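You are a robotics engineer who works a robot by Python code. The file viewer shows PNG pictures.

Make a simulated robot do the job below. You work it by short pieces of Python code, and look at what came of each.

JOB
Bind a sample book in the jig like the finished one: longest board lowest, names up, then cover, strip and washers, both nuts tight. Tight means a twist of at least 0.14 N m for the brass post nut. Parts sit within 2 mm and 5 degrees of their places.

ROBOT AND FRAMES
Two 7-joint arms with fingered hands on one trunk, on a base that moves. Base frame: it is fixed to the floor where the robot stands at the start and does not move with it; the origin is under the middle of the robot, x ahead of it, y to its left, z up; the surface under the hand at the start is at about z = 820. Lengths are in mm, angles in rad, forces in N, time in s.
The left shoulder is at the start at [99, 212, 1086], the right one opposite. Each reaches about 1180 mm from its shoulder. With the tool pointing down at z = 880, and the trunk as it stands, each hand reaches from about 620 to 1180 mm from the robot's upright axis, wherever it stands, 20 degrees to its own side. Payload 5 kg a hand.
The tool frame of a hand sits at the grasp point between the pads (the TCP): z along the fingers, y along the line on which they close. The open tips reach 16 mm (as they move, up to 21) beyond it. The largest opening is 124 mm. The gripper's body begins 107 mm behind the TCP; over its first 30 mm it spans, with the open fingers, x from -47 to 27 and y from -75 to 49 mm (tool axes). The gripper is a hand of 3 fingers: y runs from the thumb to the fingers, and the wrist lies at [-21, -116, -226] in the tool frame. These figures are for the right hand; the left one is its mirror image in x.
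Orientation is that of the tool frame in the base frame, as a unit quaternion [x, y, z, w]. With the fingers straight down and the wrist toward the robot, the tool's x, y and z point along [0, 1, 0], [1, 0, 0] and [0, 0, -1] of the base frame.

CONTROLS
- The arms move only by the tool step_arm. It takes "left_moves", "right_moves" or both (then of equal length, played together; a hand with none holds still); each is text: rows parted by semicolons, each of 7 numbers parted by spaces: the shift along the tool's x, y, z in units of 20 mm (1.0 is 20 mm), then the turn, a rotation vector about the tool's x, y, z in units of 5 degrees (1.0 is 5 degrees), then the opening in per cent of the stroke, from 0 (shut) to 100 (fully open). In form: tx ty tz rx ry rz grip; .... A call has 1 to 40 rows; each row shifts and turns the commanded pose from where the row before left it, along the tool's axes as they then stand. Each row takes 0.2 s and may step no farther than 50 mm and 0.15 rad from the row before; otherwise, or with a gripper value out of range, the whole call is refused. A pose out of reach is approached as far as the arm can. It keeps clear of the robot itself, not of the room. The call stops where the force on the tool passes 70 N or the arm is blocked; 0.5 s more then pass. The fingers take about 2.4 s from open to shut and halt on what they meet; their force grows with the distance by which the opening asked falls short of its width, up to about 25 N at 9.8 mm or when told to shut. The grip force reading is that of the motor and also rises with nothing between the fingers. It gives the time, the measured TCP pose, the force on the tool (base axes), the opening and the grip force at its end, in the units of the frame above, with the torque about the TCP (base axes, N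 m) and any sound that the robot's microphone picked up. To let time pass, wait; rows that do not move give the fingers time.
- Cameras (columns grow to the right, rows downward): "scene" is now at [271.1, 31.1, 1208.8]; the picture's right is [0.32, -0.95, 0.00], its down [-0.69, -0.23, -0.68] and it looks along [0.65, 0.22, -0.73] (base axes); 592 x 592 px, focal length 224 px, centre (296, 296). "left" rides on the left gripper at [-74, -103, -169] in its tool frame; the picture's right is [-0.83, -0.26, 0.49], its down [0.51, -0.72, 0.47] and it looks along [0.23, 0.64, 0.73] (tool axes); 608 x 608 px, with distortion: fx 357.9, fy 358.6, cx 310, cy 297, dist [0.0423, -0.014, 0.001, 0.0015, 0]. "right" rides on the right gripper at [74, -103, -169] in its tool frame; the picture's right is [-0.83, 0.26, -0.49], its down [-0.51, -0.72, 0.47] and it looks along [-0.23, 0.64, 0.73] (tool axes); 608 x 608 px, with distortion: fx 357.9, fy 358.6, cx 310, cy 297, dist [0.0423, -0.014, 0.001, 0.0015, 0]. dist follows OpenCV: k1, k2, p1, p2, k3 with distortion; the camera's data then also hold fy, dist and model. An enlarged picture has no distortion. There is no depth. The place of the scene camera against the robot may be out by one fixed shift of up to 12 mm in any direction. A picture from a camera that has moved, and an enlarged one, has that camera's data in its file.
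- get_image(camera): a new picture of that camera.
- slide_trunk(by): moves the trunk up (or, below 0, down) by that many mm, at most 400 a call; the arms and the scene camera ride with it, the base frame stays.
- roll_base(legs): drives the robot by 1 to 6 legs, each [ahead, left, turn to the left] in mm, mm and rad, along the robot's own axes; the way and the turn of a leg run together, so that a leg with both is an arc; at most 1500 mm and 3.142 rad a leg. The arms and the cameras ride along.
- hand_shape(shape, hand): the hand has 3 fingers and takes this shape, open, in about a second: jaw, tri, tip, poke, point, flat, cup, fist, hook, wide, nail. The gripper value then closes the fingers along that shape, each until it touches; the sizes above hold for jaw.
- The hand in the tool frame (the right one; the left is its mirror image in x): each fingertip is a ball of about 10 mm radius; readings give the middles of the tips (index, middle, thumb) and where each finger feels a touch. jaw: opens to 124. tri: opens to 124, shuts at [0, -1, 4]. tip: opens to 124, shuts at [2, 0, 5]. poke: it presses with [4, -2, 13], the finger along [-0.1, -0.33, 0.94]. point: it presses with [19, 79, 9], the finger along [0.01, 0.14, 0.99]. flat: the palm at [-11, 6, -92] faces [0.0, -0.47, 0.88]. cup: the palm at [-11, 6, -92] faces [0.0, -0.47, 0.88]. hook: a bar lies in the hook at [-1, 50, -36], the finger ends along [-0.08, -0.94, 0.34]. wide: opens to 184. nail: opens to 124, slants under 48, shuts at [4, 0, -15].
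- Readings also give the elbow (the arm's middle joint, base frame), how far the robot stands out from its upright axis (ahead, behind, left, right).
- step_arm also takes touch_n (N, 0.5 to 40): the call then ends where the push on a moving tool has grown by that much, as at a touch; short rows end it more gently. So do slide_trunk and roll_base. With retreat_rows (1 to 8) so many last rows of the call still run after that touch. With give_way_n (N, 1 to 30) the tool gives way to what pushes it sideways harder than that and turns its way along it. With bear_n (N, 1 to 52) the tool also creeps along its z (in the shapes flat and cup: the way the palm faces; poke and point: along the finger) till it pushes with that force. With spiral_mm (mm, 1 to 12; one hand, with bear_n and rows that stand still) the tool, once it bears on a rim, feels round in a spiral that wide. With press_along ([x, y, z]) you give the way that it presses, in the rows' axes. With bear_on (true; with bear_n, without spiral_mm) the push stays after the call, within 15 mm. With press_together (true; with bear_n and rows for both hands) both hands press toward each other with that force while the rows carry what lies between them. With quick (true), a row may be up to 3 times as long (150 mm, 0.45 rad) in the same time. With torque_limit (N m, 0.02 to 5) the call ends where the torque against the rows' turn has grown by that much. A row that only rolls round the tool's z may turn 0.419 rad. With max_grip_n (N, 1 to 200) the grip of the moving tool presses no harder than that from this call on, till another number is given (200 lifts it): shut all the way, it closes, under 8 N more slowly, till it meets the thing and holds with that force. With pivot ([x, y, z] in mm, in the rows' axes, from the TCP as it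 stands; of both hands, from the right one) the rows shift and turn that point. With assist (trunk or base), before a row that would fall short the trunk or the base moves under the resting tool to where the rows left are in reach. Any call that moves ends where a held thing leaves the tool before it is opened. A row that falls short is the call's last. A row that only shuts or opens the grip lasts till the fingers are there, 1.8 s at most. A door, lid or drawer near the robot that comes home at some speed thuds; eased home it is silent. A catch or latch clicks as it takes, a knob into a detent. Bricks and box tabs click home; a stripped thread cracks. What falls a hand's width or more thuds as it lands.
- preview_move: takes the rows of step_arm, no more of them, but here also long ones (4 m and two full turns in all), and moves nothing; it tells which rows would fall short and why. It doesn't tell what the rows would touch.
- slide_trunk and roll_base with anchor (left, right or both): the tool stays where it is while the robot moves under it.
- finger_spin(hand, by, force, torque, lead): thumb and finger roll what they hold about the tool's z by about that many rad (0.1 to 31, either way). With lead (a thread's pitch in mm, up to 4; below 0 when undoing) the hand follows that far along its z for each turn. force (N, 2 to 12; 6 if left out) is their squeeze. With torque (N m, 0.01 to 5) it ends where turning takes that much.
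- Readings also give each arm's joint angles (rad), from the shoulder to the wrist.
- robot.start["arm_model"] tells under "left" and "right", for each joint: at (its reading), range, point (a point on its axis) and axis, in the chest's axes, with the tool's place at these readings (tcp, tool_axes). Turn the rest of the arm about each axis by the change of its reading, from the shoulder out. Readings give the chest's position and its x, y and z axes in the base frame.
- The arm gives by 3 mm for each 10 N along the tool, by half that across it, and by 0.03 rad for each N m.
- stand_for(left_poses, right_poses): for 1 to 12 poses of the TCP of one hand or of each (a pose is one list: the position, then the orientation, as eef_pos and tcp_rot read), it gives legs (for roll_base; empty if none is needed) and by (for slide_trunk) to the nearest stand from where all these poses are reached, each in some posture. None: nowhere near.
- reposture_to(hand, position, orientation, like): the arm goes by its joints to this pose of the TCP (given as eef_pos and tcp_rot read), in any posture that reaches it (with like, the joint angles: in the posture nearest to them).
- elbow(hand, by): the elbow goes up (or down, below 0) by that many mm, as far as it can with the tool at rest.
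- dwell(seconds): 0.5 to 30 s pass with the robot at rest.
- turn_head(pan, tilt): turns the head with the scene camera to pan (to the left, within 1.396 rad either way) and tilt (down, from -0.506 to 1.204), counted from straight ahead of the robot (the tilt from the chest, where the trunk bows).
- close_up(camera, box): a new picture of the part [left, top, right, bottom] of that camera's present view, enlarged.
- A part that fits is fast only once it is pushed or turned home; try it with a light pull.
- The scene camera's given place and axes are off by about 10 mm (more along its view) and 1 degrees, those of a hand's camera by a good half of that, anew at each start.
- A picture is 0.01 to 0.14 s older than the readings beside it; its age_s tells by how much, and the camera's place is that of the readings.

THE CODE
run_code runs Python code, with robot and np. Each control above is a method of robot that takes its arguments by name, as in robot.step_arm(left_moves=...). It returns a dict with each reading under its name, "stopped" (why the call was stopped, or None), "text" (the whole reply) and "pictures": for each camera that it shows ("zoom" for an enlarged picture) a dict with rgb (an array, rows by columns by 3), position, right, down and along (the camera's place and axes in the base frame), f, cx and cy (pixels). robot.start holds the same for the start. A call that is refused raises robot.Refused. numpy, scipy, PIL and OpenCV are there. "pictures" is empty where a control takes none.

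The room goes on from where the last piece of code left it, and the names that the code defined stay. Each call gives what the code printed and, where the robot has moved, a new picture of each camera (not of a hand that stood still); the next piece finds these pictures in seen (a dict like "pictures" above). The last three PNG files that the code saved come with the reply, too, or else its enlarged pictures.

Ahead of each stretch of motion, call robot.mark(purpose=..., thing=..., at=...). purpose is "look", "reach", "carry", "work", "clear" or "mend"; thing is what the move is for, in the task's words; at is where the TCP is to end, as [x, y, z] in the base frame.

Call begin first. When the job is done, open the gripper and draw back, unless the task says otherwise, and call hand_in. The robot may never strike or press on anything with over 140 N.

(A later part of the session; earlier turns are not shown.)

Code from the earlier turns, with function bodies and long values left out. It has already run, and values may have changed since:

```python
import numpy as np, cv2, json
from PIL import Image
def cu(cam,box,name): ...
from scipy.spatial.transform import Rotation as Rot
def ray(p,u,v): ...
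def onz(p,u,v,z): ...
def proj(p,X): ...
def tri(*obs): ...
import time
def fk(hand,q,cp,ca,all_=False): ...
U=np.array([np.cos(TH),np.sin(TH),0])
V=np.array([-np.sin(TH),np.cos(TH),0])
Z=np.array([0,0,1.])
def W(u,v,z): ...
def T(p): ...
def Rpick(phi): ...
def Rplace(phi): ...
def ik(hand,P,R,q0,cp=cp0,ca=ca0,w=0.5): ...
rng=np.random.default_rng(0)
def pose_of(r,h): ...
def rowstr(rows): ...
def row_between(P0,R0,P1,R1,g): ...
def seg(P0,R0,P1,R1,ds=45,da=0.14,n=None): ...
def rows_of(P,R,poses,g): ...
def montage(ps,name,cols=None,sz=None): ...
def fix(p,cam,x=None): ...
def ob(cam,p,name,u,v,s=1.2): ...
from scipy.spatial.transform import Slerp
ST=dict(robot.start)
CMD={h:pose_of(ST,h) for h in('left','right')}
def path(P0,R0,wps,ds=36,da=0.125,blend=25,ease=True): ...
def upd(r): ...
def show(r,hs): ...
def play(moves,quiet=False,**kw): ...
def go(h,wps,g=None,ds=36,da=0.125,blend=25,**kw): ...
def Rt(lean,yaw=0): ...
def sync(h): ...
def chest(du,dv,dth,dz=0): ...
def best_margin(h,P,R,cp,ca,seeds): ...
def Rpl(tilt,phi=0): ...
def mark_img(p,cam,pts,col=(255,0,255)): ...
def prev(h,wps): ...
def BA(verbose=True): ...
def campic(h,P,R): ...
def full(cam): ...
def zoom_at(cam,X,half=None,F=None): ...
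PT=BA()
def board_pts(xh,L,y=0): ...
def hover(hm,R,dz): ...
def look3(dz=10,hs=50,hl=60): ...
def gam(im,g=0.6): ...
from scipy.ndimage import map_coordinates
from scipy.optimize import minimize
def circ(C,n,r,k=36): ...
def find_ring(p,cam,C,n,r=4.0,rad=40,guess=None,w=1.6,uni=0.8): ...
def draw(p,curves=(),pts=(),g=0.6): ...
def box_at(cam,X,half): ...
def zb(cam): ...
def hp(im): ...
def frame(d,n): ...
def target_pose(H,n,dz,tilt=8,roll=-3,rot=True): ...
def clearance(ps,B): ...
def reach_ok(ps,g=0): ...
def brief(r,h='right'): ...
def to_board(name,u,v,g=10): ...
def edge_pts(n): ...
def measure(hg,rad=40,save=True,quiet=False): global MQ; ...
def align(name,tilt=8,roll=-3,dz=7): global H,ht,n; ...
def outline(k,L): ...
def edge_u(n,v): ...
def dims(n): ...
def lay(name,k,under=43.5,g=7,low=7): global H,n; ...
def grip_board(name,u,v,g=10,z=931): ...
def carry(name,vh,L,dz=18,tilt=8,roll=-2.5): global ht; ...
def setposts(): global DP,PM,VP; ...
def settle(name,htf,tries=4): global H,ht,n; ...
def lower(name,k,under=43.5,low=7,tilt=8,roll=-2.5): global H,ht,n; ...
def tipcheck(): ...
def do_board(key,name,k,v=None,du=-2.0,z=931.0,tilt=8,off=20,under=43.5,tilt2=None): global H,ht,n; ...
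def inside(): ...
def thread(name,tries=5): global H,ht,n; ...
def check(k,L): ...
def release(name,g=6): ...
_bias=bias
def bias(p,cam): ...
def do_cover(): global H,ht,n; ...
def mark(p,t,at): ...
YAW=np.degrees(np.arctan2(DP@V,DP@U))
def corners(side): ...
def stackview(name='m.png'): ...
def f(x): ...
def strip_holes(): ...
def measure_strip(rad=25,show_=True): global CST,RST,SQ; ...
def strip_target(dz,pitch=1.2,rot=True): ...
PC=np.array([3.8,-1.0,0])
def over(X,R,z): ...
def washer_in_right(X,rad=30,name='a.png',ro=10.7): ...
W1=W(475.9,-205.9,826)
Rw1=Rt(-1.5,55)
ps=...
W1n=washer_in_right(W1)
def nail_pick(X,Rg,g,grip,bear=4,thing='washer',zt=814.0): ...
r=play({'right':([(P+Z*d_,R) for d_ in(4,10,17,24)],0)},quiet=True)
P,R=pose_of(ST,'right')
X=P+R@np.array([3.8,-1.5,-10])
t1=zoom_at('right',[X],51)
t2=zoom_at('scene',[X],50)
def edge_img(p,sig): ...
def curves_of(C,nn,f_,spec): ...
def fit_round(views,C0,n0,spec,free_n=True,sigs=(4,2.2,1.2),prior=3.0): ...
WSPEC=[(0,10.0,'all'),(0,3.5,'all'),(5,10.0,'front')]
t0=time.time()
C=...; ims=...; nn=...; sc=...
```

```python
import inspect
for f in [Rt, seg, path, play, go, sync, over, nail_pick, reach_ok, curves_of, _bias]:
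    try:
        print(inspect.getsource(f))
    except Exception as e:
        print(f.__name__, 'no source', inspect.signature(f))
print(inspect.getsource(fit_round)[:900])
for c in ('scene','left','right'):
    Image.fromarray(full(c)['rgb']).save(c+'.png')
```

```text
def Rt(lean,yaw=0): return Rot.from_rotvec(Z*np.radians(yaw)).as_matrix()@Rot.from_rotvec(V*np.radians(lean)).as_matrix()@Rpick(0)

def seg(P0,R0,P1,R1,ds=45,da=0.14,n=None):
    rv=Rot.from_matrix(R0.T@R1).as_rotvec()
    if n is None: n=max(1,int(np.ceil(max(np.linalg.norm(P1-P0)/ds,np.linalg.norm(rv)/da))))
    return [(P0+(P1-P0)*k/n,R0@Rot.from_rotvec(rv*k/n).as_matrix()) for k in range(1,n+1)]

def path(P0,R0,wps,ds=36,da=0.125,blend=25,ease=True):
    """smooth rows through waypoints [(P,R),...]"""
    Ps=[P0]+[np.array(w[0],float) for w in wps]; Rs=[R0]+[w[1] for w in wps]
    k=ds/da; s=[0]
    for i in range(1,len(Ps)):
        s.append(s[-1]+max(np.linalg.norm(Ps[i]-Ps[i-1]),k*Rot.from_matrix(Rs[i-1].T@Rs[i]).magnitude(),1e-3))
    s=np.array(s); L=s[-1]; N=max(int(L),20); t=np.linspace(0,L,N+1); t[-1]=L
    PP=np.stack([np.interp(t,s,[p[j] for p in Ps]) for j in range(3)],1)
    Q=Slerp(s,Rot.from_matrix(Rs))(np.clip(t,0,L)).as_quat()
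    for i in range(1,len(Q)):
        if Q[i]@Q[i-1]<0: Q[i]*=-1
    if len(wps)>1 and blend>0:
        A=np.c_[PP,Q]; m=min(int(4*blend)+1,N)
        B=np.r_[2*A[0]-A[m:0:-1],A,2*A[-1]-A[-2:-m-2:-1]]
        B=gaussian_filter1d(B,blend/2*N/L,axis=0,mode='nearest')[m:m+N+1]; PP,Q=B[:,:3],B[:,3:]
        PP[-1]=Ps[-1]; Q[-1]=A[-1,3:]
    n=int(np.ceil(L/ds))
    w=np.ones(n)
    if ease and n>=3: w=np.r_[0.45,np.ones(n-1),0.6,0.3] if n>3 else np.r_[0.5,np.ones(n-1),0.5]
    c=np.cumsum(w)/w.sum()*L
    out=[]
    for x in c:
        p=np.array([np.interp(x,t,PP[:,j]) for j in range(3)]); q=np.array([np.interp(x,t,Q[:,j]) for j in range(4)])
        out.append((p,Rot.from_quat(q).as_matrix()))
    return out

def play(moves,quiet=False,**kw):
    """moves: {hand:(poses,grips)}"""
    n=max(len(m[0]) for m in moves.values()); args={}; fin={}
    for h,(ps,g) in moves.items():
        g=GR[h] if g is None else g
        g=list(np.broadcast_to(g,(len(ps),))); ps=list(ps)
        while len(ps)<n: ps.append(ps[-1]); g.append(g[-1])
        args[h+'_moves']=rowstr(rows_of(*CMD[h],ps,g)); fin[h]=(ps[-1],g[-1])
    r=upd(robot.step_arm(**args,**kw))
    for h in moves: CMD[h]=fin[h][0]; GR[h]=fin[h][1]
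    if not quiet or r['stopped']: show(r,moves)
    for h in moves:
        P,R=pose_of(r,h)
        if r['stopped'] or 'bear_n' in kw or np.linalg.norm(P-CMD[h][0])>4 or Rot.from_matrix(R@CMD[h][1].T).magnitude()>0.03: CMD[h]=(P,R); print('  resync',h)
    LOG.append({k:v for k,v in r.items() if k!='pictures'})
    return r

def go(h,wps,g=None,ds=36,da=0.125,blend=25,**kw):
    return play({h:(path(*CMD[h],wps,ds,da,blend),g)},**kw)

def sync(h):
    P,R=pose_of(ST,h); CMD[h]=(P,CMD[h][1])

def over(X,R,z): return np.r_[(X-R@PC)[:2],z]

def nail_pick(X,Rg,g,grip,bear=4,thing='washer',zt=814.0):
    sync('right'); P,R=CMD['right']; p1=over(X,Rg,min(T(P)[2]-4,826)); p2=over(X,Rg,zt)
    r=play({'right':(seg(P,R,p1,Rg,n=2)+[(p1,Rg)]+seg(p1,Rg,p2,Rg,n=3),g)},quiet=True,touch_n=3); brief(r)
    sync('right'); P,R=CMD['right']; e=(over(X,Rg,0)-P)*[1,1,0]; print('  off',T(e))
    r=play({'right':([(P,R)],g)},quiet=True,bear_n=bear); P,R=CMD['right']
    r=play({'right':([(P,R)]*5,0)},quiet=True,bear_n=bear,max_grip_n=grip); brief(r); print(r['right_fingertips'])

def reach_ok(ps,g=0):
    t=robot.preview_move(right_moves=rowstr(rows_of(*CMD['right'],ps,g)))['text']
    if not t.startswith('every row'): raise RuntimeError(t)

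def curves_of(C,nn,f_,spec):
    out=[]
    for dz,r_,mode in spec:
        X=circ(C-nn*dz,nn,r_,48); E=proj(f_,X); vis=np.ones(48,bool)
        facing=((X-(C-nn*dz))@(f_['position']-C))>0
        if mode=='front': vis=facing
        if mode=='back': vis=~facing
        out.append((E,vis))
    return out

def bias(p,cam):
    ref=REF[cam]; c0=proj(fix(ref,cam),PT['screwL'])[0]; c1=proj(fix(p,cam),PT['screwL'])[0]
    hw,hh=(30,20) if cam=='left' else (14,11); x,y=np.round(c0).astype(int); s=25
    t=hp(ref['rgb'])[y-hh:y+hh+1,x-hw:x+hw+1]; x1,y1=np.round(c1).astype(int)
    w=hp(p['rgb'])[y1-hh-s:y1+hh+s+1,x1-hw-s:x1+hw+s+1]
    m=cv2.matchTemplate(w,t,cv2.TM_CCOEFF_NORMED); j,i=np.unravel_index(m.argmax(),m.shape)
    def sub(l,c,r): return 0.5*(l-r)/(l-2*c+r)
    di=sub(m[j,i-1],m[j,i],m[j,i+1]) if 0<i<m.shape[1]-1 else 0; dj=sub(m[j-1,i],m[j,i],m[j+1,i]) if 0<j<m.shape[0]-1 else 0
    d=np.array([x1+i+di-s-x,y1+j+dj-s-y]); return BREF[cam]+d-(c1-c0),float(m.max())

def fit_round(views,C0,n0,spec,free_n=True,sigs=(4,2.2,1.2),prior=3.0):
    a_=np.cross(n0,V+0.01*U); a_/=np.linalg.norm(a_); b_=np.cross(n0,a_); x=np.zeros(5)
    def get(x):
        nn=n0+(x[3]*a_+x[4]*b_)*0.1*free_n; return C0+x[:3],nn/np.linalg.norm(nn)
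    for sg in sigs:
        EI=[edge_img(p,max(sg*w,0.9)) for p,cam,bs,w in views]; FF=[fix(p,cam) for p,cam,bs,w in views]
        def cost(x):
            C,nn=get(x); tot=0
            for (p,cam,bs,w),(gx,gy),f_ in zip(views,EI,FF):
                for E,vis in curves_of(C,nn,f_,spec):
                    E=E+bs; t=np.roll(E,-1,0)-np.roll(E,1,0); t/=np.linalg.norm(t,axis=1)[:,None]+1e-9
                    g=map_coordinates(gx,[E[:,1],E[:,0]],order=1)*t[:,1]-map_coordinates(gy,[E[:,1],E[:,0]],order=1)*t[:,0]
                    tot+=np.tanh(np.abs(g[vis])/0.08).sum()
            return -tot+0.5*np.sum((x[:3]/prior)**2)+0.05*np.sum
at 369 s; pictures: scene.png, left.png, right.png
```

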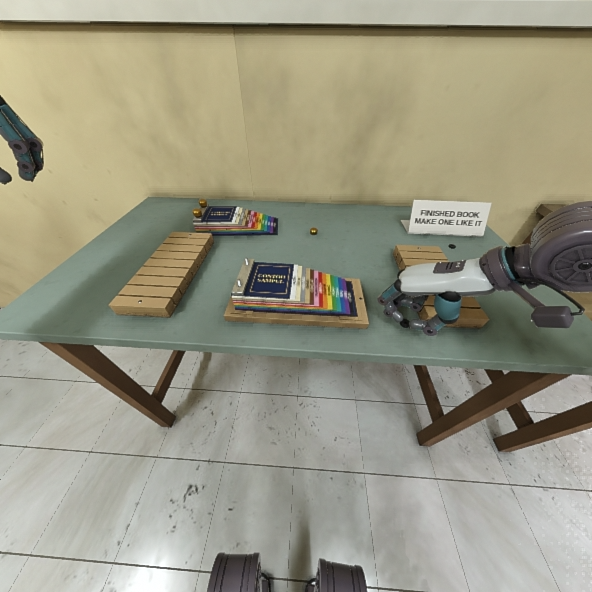

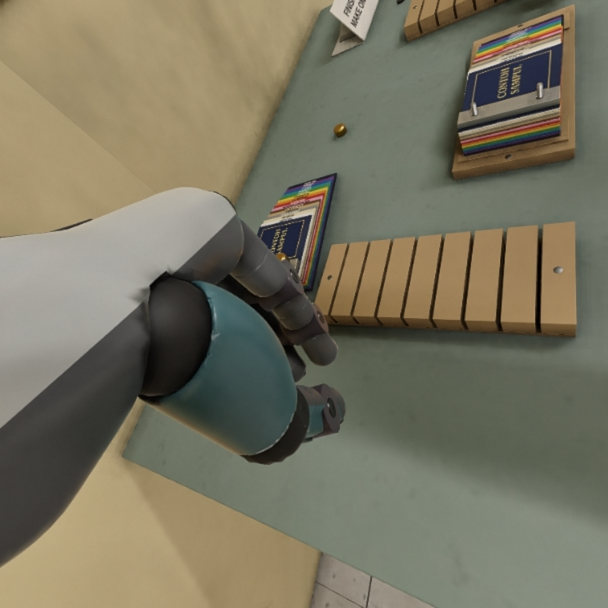

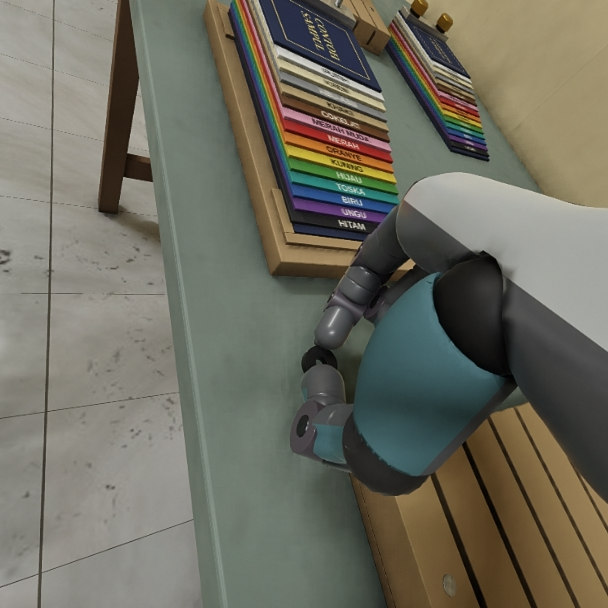

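```python
def level_R(R0,n_t):
    n=R0@(n_t/np.linalg.norm(n_t)); ax=np.cross(n,Z); s=np.linalg.norm(ax)
    return Rot.from_rotvec(ax/s*np.arcsin(s)).as_matrix()@R0 if s>1e-6 else R0
Ct=np.array([3.0,-3.3,-8.0]); nt=np.array([0.06,-0.06,-1.0]); nt/=np.linalg.norm(nt)
R1=level_R(Rt(0,90+YAW),nt)
def tcp_for(Ctop,R,Ct): return Ctop-R@Ct
hov=tcp_for(PT['ptN']+Z*(5+12),R1,Ct)
sync('right'); P,R=CMD['right']
Rm=Slerp([0,1],Rot.from_matrix([R,R1]))([0.15,0.85]).as_matrix()
ps=path(P,R,[(W(482,-200,905),Rm[0]),(W(500,40,945),Rm[1]),(hov,R1)],ds=34,blend=22)
for p_,r_ in ps: print(T(p_))
reach_ok(ps)
mark('carry','washer',hov)
r=play({'right':(ps,0)},quiet=True); brief(r); print(T(hov))
def views3(X,hl=51):
    out=[]
    p=zoom_at('right',[X],51); out.append((p,'right',np.zeros(2),1.0))
    p=zoom_at('scene',[X],50); out.append((p,'scene',np.array([0.2,-0.25]),0.4))
    p0=zb('left'); bs,q=bias(p0,'left'); p=zoom_at('left',[X],51); out.append((p,'left',bs*p['f']/p0['f'],0.6)); print('left bias',bs,q)
    return out
P,R=pose_of(ST,'right'); C0=P+R@Ct
vs=views3(C0-Z*10)
montage([gam(v[0]['rgb'],0.6) for v in vs],'a.png')
```

```text
[ 480.36 -204.7   852.65]
[ 481.4  -201.61  885.3 ]
[ 483.01 -186.39  906.67]
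[ 485.41 -154.54  912.58]
[ 487.84 -122.15  917.98]
[490.27 -89.75 923.37]
[492.7  -57.36 928.77]
[495.13 -24.96 934.17]
[497.56   7.43 939.57]
[500.12  39.72 943.13]
[503.46  71.4  936.32]
[506.94 102.96 927.6 ]
[509.03 121.9  922.36]
[510.08 131.37 919.75]
  at [511.43 131.95 918.5 ] open 9.6 gf 8.3 F [-0.3, 0.1, 0.2] touch [[0.5, 6.6, -5.9], None, [-0.6, -11.7, -5.4]] q6 -1.147 []
[510.08 131.37 919.75]
left bias [ 8.5  -7.92] 0.8234879374504089
at 372 s; pictures: scene, right, a.png
```

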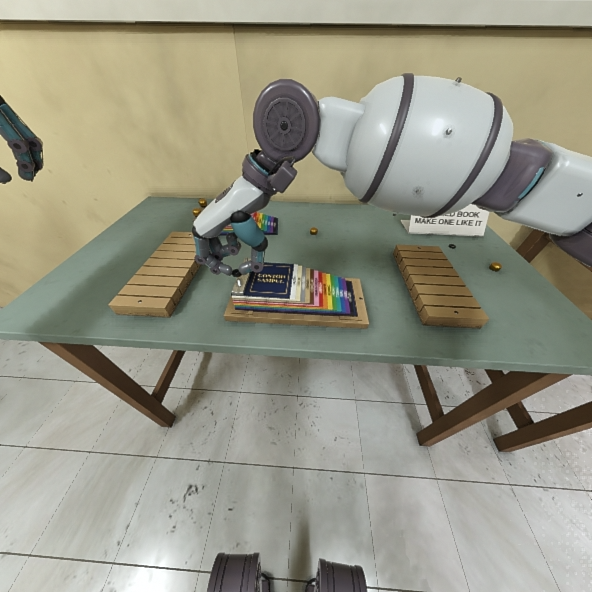

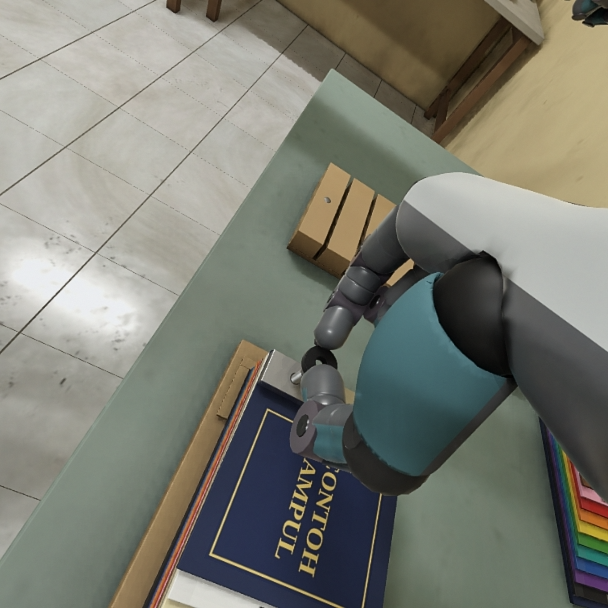

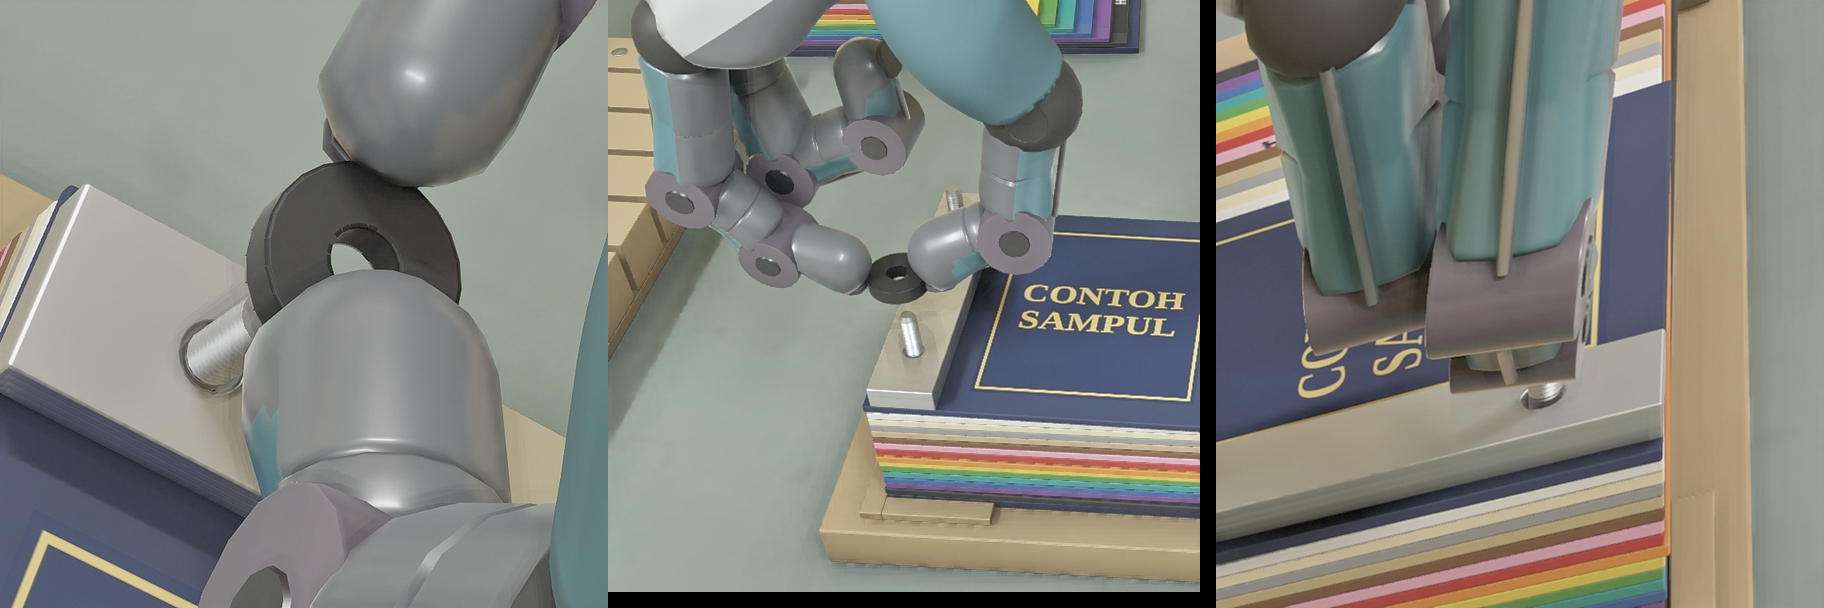

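```python
C,nn,sc,ims=fit_round(vs[:2],C0,R@nt,WSPEC)
print('washer top',T(C),'normal',T(nn),sc,'pred',T(C0),'tool',R.T@(C-P),R.T@nn)
def post_overlay(v,pt,hw,zs=893.5):
    p,cam,bs,w=v; f_=fix(p,cam); c0=np.round(proj(f_,pt-Z*8)[0]+bs).astype(int); s=600/(2*hw)
    pad=cv2.copyMakeBorder(gam(p['rgb'],0.8),400,400,400,400,cv2.BORDER_CONSTANT)
    im=cv2.resize(pad[400+c0[1]-hw:400+c0[1]+hw,400+c0[0]-hw:400+c0[0]+hw],(600,600),interpolation=cv2.INTER_CUBIC)
    for X in(circ(pt,Z,2.0),circ(pt-Z*1,Z,3.0),circ(np.r_[pt[:2],zs],Z,3.0),circ(np.r_[pt[:2],zs-4],Z,3.0)):
        for q in((proj(f_,X)+bs-(c0-hw)+0.5)*s-0.5)[::2]: cv2.circle(im,(int(q[0]*16),int(q[1]*16)),20,(255,0,255),-1,cv2.LINE_AA,4)
    return im
montage(ims,'a.png'); montage([post_overlay(vs[0],PT['ptN'],100),post_overlay(vs[1],PT['ptN'],50)],'b.png')
```

```text
washer top [509.93 130.67 926.32] normal [-0.   -0.02  1.  ] 145.2648520021451 pred [508.89 129.09 926.82] tool [ 1.93 -1.7  -7.64] [ 0.06 -0.08 -1.  ]
at 372 s; pictures: a.png, b.png
```

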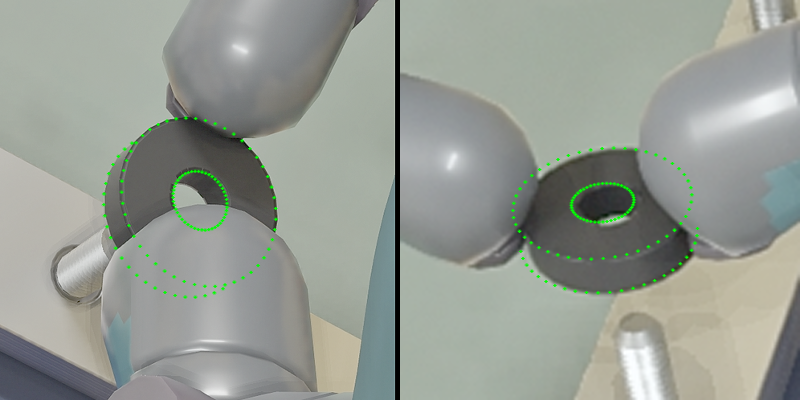

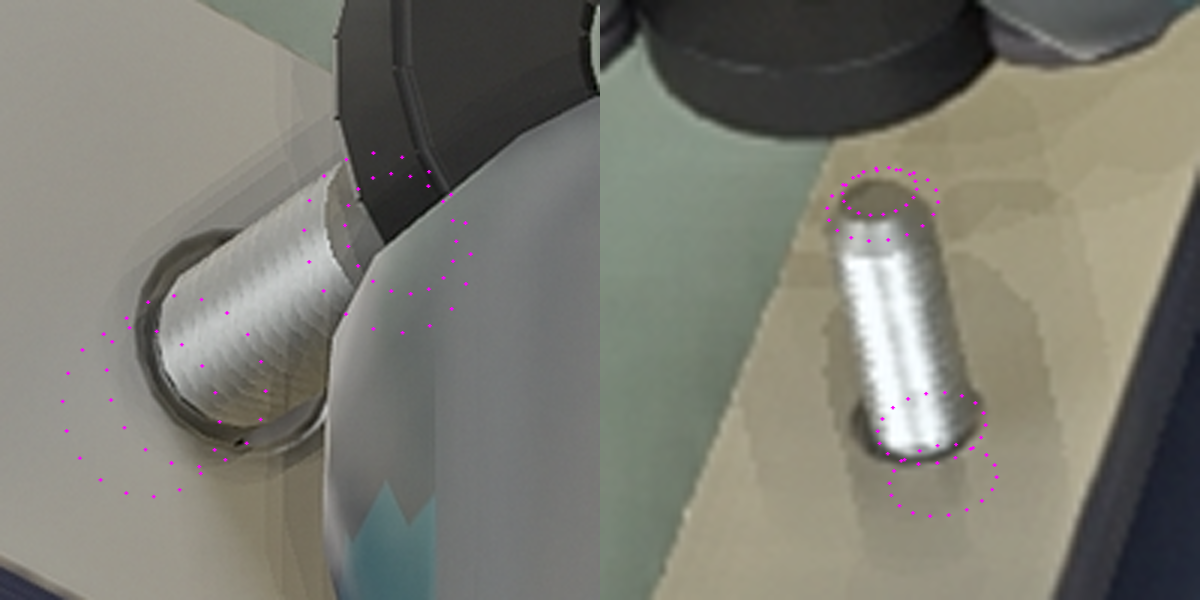

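```python
def post_overlay(v,pt,hw,zs=894.0):
    p,cam,bs,w=v; f_=fix(p,cam); c0=np.round(proj(f_,pt-Z*8)[0]+bs).astype(int); s=600/(2*hw)
    pad=cv2.copyMakeBorder(gam(p['rgb'],0.8),400,400,400,400,cv2.BORDER_CONSTANT)
    im=cv2.resize(pad[400+c0[1]-hw:400+c0[1]+hw,400+c0[0]-hw:400+c0[0]+hw],(600,600),interpolation=cv2.INTER_CUBIC)
    for X in(circ(pt,Z,2.0),circ(pt-Z*1.9,Z,3.0),circ(np.r_[pt[:2],zs],Z,3.0),circ(np.r_[pt[:2],zs],Z,4.0)):
        for q in((proj(f_,X)+bs-(c0-hw)+0.5)*s-0.5)[::2]: cv2.circle(im,(int(q[0]*16),int(q[1]*16)),20,(255,0,255),-1,cv2.LINE_AA,4)
    return im
vr=(vs[0][0],'right',np.array([11.0,-8.0]),1.0)
WSPEC2=[(0,9.6,'all'),(0,3.9,'all'),(0.5,10.0,'all'),(4.6,10.0,'front')]
for sp in (WSPEC,WSPEC2):
    C,nn,sc,ims=fit_round([vr,vs[1]],C0,R@nt,sp)
    print('washer top',T(C),'normal',T(nn),sc,'tool',R.T@(C-P),R.T@nn)
    if sp is WSPEC: ims0=ims
montage(ims0+ims,'a.png'); montage([post_overlay(vr,PT['ptN'],100),post_overlay(vs[1],PT['ptN'],50)],'b.png')
print(T(vs[1][0]['position']),T(vs[0][0]['position']))
```

```text
washer top [508.75 129.42 926.96] normal [-0.08  0.05  1.  ] 148.82131049177292 tool [ 3.15 -2.98 -8.14] [ 0.14 -0.   -0.99]
washer top [508.97 129.18 926.93] normal [-0.02 -0.03  1.  ] 187.50336836489402 tool [ 2.93 -3.22 -8.11] [ 0.08 -0.08 -0.99]
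[ 203.8     7.62 1211.  ] [ 447.13   39.09 1096.5 ]
at 372 s; pictures: a.png, b.png
```

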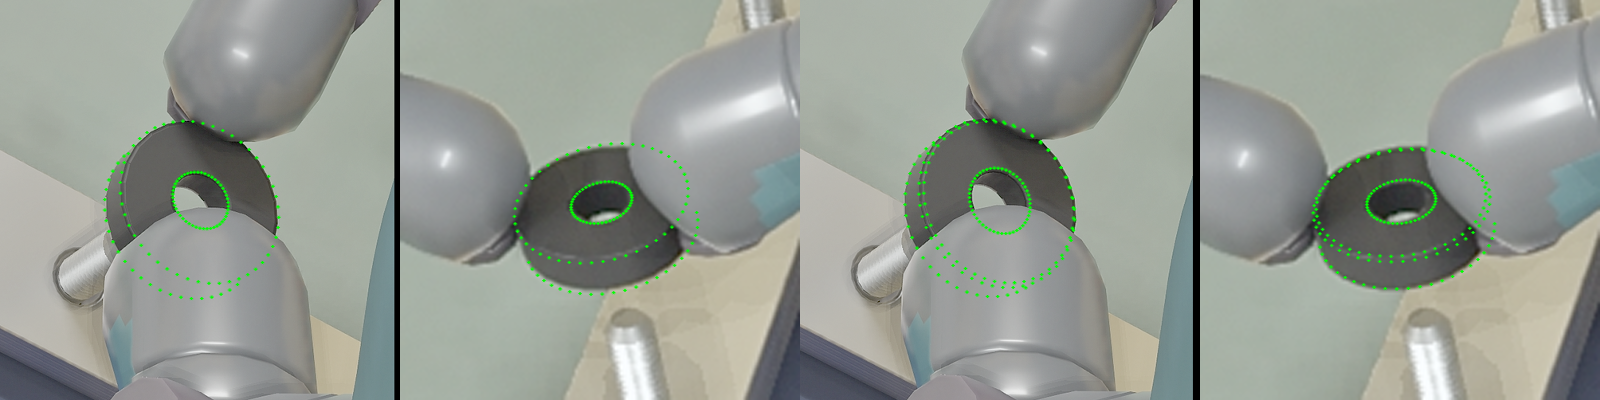

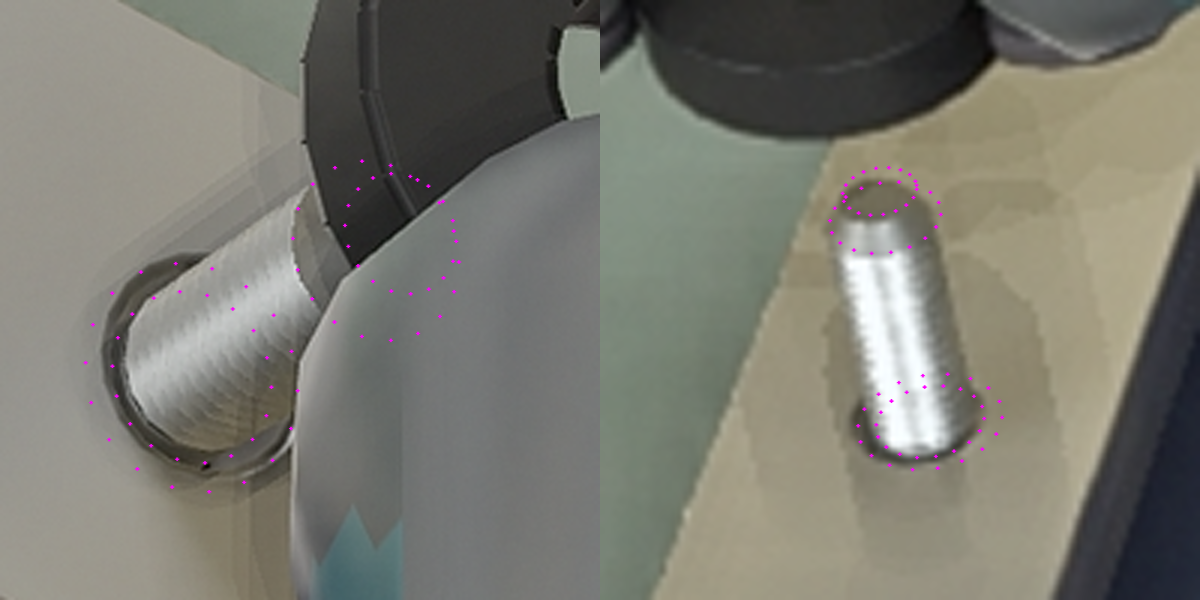

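```python
Ct=np.array([2.95,-3.2,-8.1])
sync('right'); P,Rc=CMD['right']; Pm,Rm_=pose_of(ST,'right')
d=(PT['ptN']-(Pm+Rm_@Ct))*[1,1,0]; print(T(d))
p1=P+d-Z*6; p2=P+d-Z*29.5
mark('carry','washer',p2)
r=play({'right':(seg(P,Rc,p1,Rc,n=2)+seg(p1,Rc,p2,Rc,n=8),0)},quiet=True,touch_n=2); brief(r)
P,R=pose_of(ST,'right'); C0=P+R@Ct; print('washer top pred',T(C0))
vs=views3(C0-Z*5); montage([gam(v[0]['rgb'],0.6) for v in vs],'a.png')
```

```text
[-1.36 -0.65  0.  ]
right uvz [509.59 132.01 905.1 ] err [-0.48  0.72 16.1 ] [ 0.14 -0.34  0.01] open 9.8 gf 8.2 F [0.9, 0.9, -0.1] Tq [0.01, -0.01, 0.01] elbow [ 465.15 -404.45 1070.  ] q [2.15, 0.485, -1.405, 1.958, 1.695, -1.14, -0.103]
  t 373.7 stopped: stopped in row 6 (right hand): the force on the tool changed by as much as was asked; the commanded pose now lies on the row's line, as far along as the tool got ["right joints allow a turn about the tool's z of: [3.316, -2.967]", "stopped in row 6 (right hand): the force on the tool changed by as much as was asked; the commanded pose now lies on the row's line, as far along as the tool got"]
  resync right
  at [509.59 132.01 905.1 ] open 9.8 gf 8.2 F [0.9, 0.9, -0.1] touch [[1.1, 6.7, -6.4], None, [1.0, -11.8, -6.4]] q6 -1.14 []
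washer top pred [507.1  129.28 913.52]
left bias [ 8.58 -7.2 ] 0.812773585319519
at 374 s; pictures: scene, right, a.png
```

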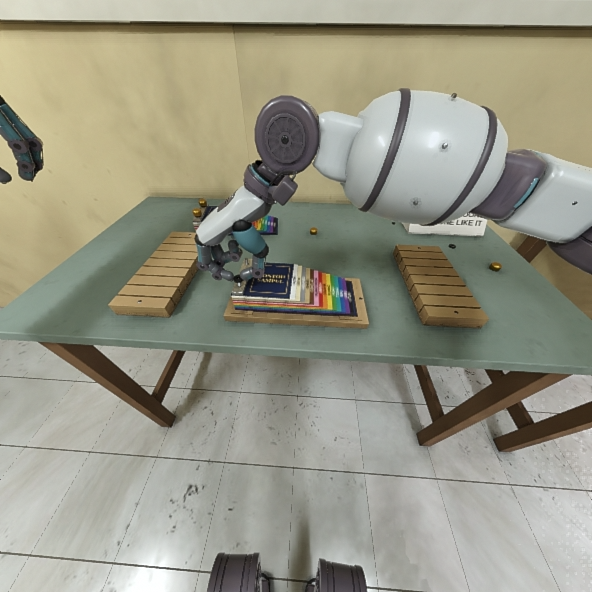

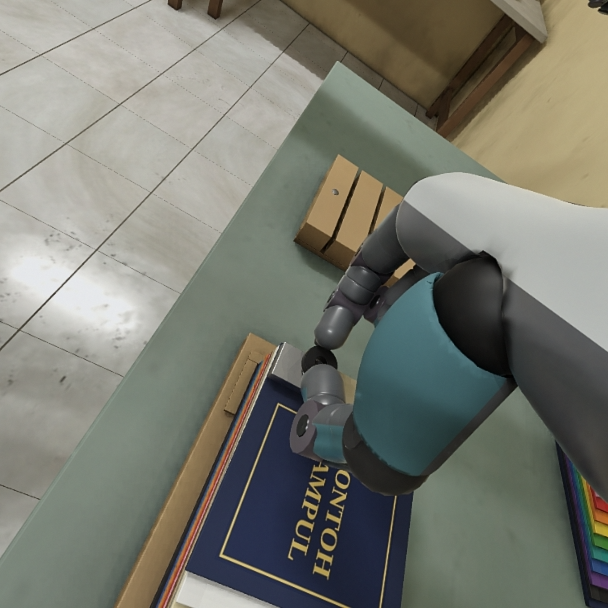

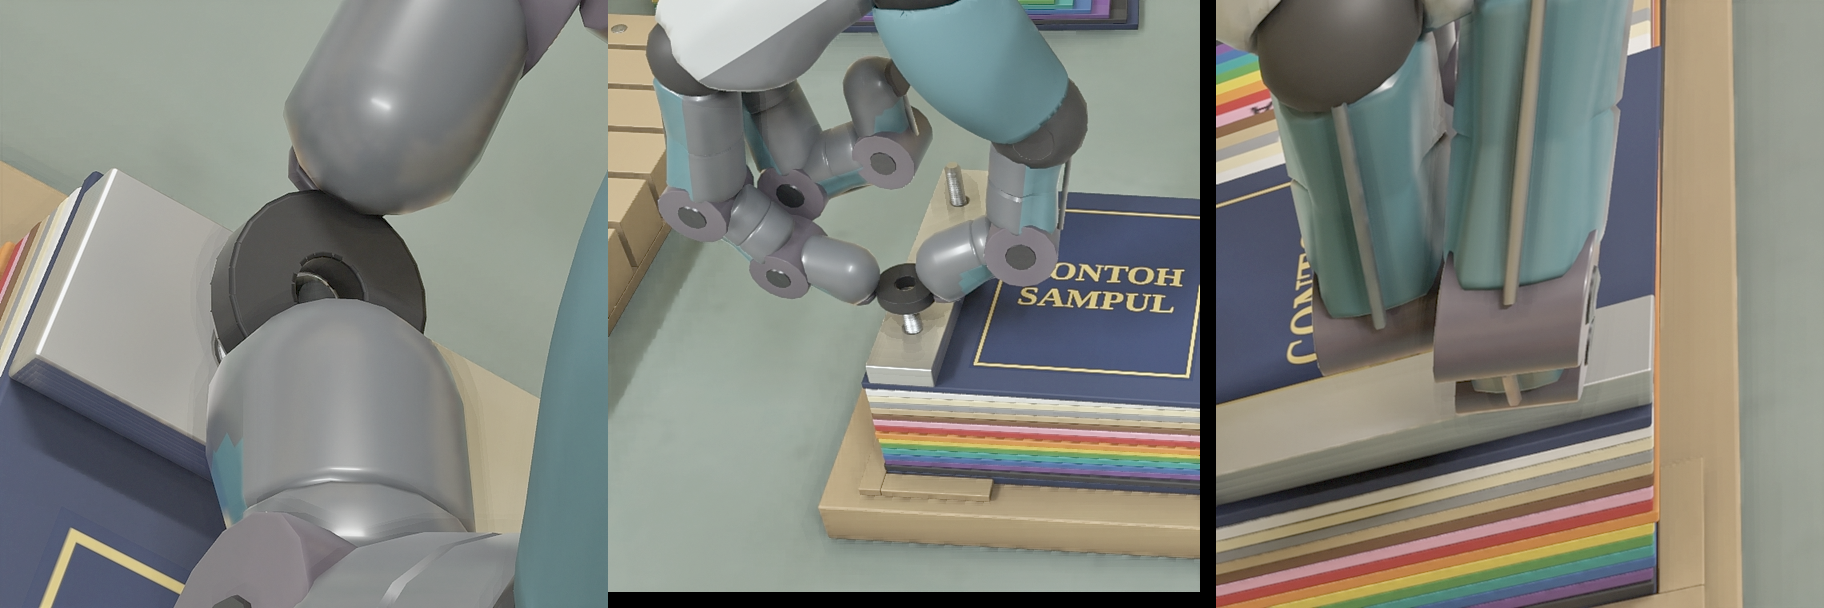

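```python
sync('right'); P,Rc=CMD['right']
p2=P+np.array([0.3,0.3,0])-Z*15.0
mark('carry','washer',p2)
r=play({'right':(seg(P,Rc,p2,Rc,n=5),0)},quiet=True,touch_n=4); brief(r)
P,R=pose_of(ST,'right'); C0=P+R@Ct; print('washer top pred',T(C0))
vs=views3(C0); montage([gam(v[0]['rgb'],0.6) for v in vs[:2]],'a.png')
```

```text
at [510.33 130.89 889.8 ] open 9.8 gf 8.0 F [0.0, 0.4, -0.2] touch [[1.5, 6.5, -6.6], None, [1.2, -12.3, -5.6]] q6 -1.129 []
washer top pred [507.84 128.15 898.22]
left bias [ 8.2  -6.58] 0.8138136863708496
at 375 s; pictures: scene, right, a.png
```

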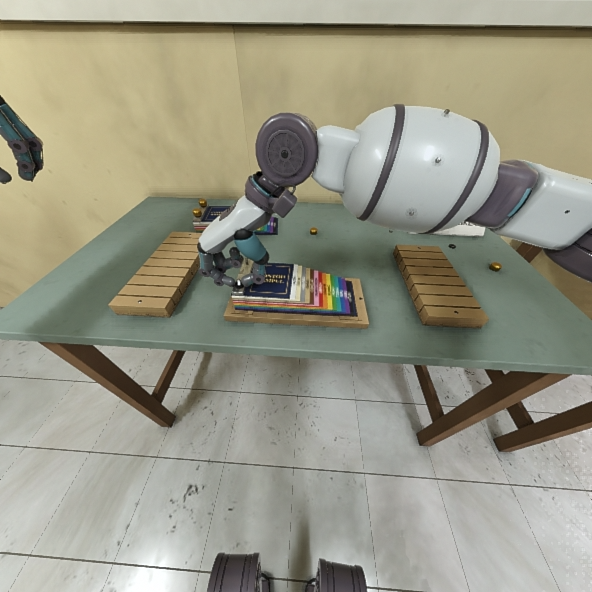

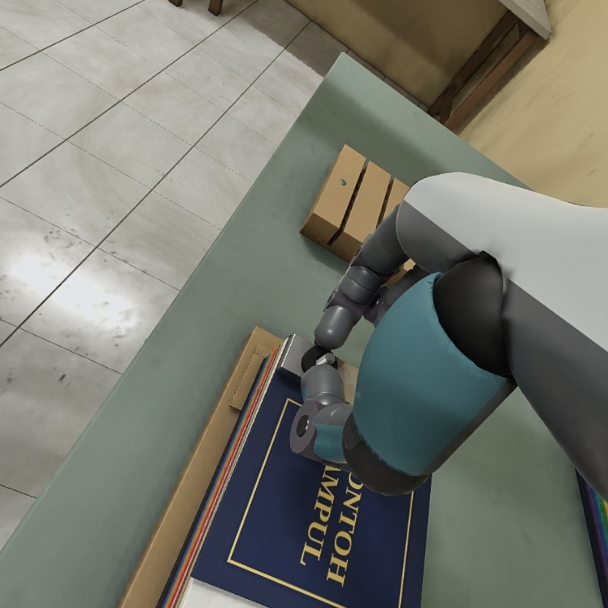

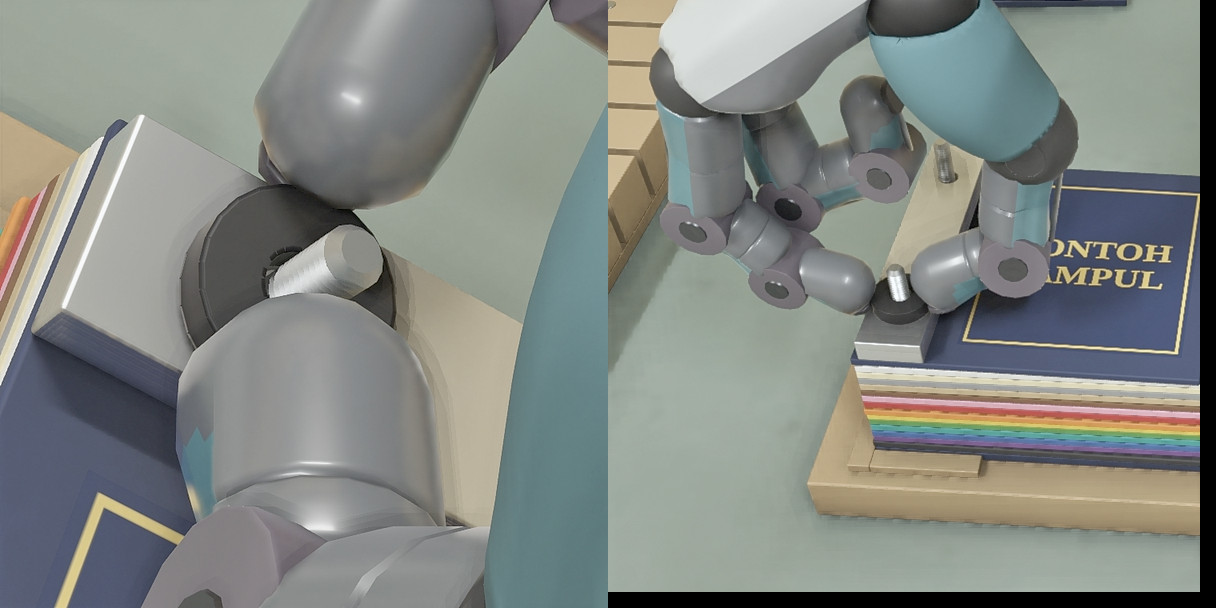

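```python
Xw2=W(810.3,-450.0,826)
p=zoom_at('scene',[Xw2],50); f_=fix(p,'scene')
im=draw(p,[proj(f_,circ(Xw2,Z,10)),proj(f_,circ(Xw2,Z,3.5))],[],0.7); Image.fromarray(im).save('a.png')
sync('right'); P,Rc=CMD['right']
for yaw in (50,65,80,90):
    Rg=Rt(0,yaw); hov=over(Xw2,Rg,838)
    ps=path(P,Rc,[(P+Z*45,Rc),(W(770,-380,935),Rg),(hov+Z*35,Rg),(hov,Rg)],ds=40,blend=22)
    t=robot.preview_move(right_moves=rowstr(rows_of(*CMD['right'],ps,25)))['text']; print(yaw,len(ps),t[:300])
pr=vs[0][0]; f_=fix(pr,'right'); print(proj(f_,PT['ptN']))
Image.fromarray(post_overlay(vs[0],PT['ptN'],100)).save('b.png')
```

```text
50 21 every row is in reach
right fingertips at the last pose, as now bent (base frame): [[902.0, -219.0, 854.0], [911.0, -242.0, 911.0], [890.0, -249.0, 856.0]]
65 21 every row is in reach
right fingertips at the last pose, as now bent (base frame): [[898.0, -218.0, 854.0], [912.0, -238.0, 911.0], [894.0, -251.0, 856.0]]
80 21 every row is in reach
right fingertips at the last pose, as now bent (base frame): [[894.0, -218.0, 854.0], [914.0, -233.0, 911.0], [899.0, -251.0, 856.0]]
90 21 every row is in reach
right fingertips at the last pose, as now bent (base frame): [[891.0, -219.0, 854.0], [913.0, -230.0, 911.0], [902.0, -250.0, 856.0]]
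[[370.65 256.14]]
at 375 s; pictures: scene, a.png, b.png
```

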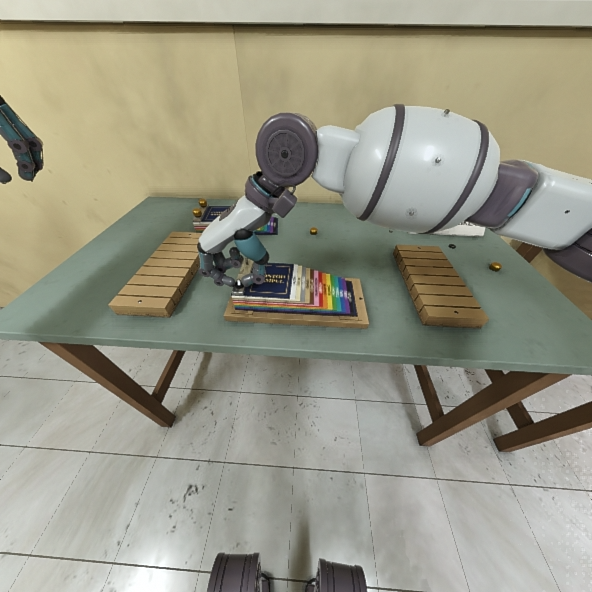

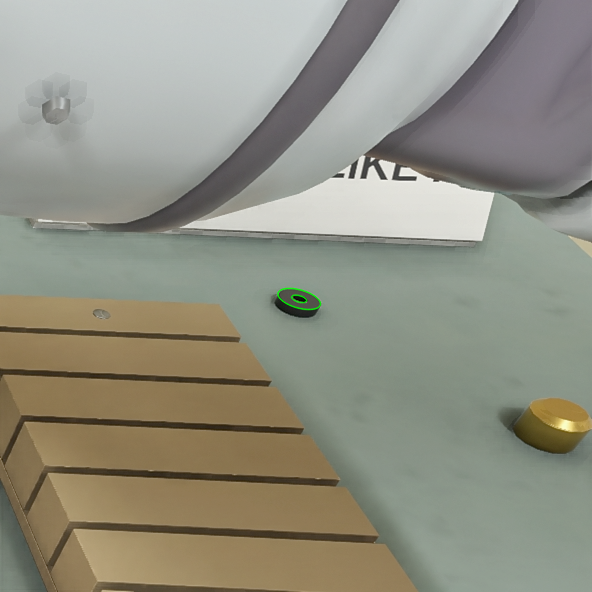

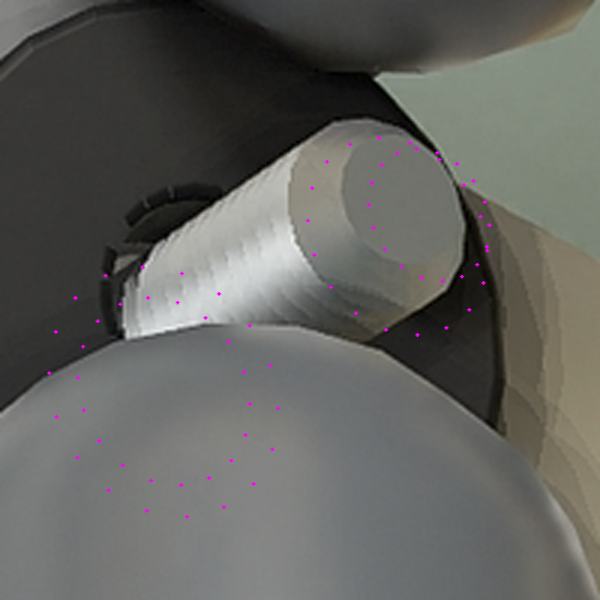

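```python
sync('right'); P,Rc=CMD['right']
mark('clear','washer',P+Z*30)
r=play({'right':([(P,Rc),(P+Z*6,Rc)],25)},quiet=True)
Rg=Rt(0,80); hov=over(Xw2,Rg,838); P,Rc=CMD['right']
ps=path(P,Rc,[(P+Z*50,Rc),(W(770,-380,930),Rg),(hov+Z*35,Rg),(hov,Rg)],ds=40,blend=22)
print([T(p_).round() for p_,_ in ps[:5]])
mark('reach','washer',hov)
r=play({'right':(ps,25)},quiet=True); brief(r); print(T(hov))
Xn=washer_in_right(Xw2,ro=10)
```

```text
[array([510., 131., 913.]), array([514., 123., 944.]), array([531.,  90., 945.]), array([549.,  55., 943.]), array([567.,  20., 942.])]
  at [ 813.17 -450.24  840.3 ] open 30.9 gf 0.0 F [1.0, 0.5, 0.3] touch None q6 -1.518 []
[ 814.22 -449.68  838.  ]
washer [ 806.84 -447.58  826.  ] score 9
at 381 s; pictures: scene, right, a.png
```

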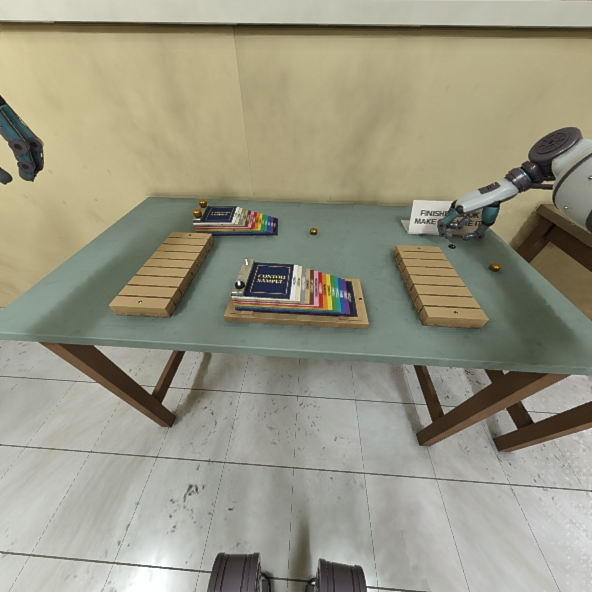

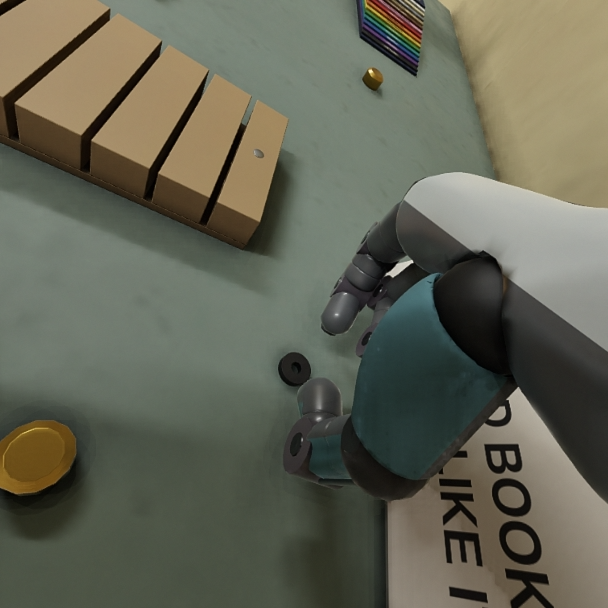

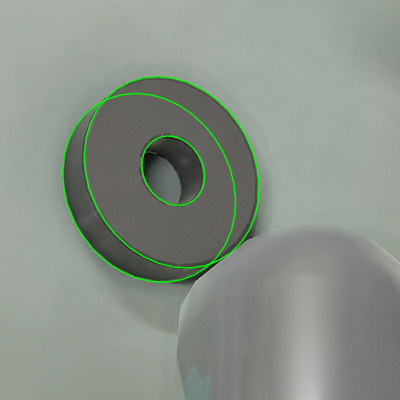

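```python
Xn2=W(706.3,-517.7,838)
pn2=zoom_at('right',[Xn2-Z*8],70); Image.fromarray(pn2['rgb']).save('b.png')
mark('reach','washer',over(Xn,Rg,814))
nail_pick(Xn,Rg,25,8)
P,R=CMD['right']
mark('carry','washer',P+Z*24)
r=play({'right':(seg(P,R,P+Z*24,R,n=3),0)},quiet=True); brief(r)
P,R=pose_of(ST,'right'); C0=P+R@Ct
p=zoom_at('right',[C0],51); ps_=zoom_at('scene',[C0],50)
C,nn,sc,ims=fit_round([(p,'right',np.zeros(2),1.0),(ps_,'scene',np.array([0.2,-0.25]),0.4)],C0,Z,WSPEC2)
print('tool',R.T@(C-P),R.T@nn,sc); montage(ims,'a.png')
```

```text
at [ 811.62 -446.64  816.3 ] open 31.3 gf 0.2 F [0.5, -0.2, 2.1] touch [[8.8, 19.8, -3.6], None, None] q6 -1.491 []
  off [-0.87 -0.61  0.  ]
  resync right
  resync right
  at [ 810.06 -447.48  814.8 ] open 13.1 gf 5.4 F [1.4, -0.8, 3.8] touch [[7.6, 8.6, -9.9], None, [3.1, -11.7, -10.0]] q6 -1.491 []
[[6.4, 14.6, -14.8], [-12.8, -3.6, -65.1], [2.9, -19.7, -16.2]]
  at [ 810.2  -446.17  835.5 ] open 9.3 gf 7.8 F [0.1, -0.4, 0.3] touch [[4.9, 7.1, -6.6], None, [2.4, -12.1, -5.9]] q6 -1.515 []
tool [  6.63  -4.11 -12.17] [ 0.05  0.06 -1.  ] 183.17588444832356
at 387 s; pictures: scene, right, b.png, a.png
```

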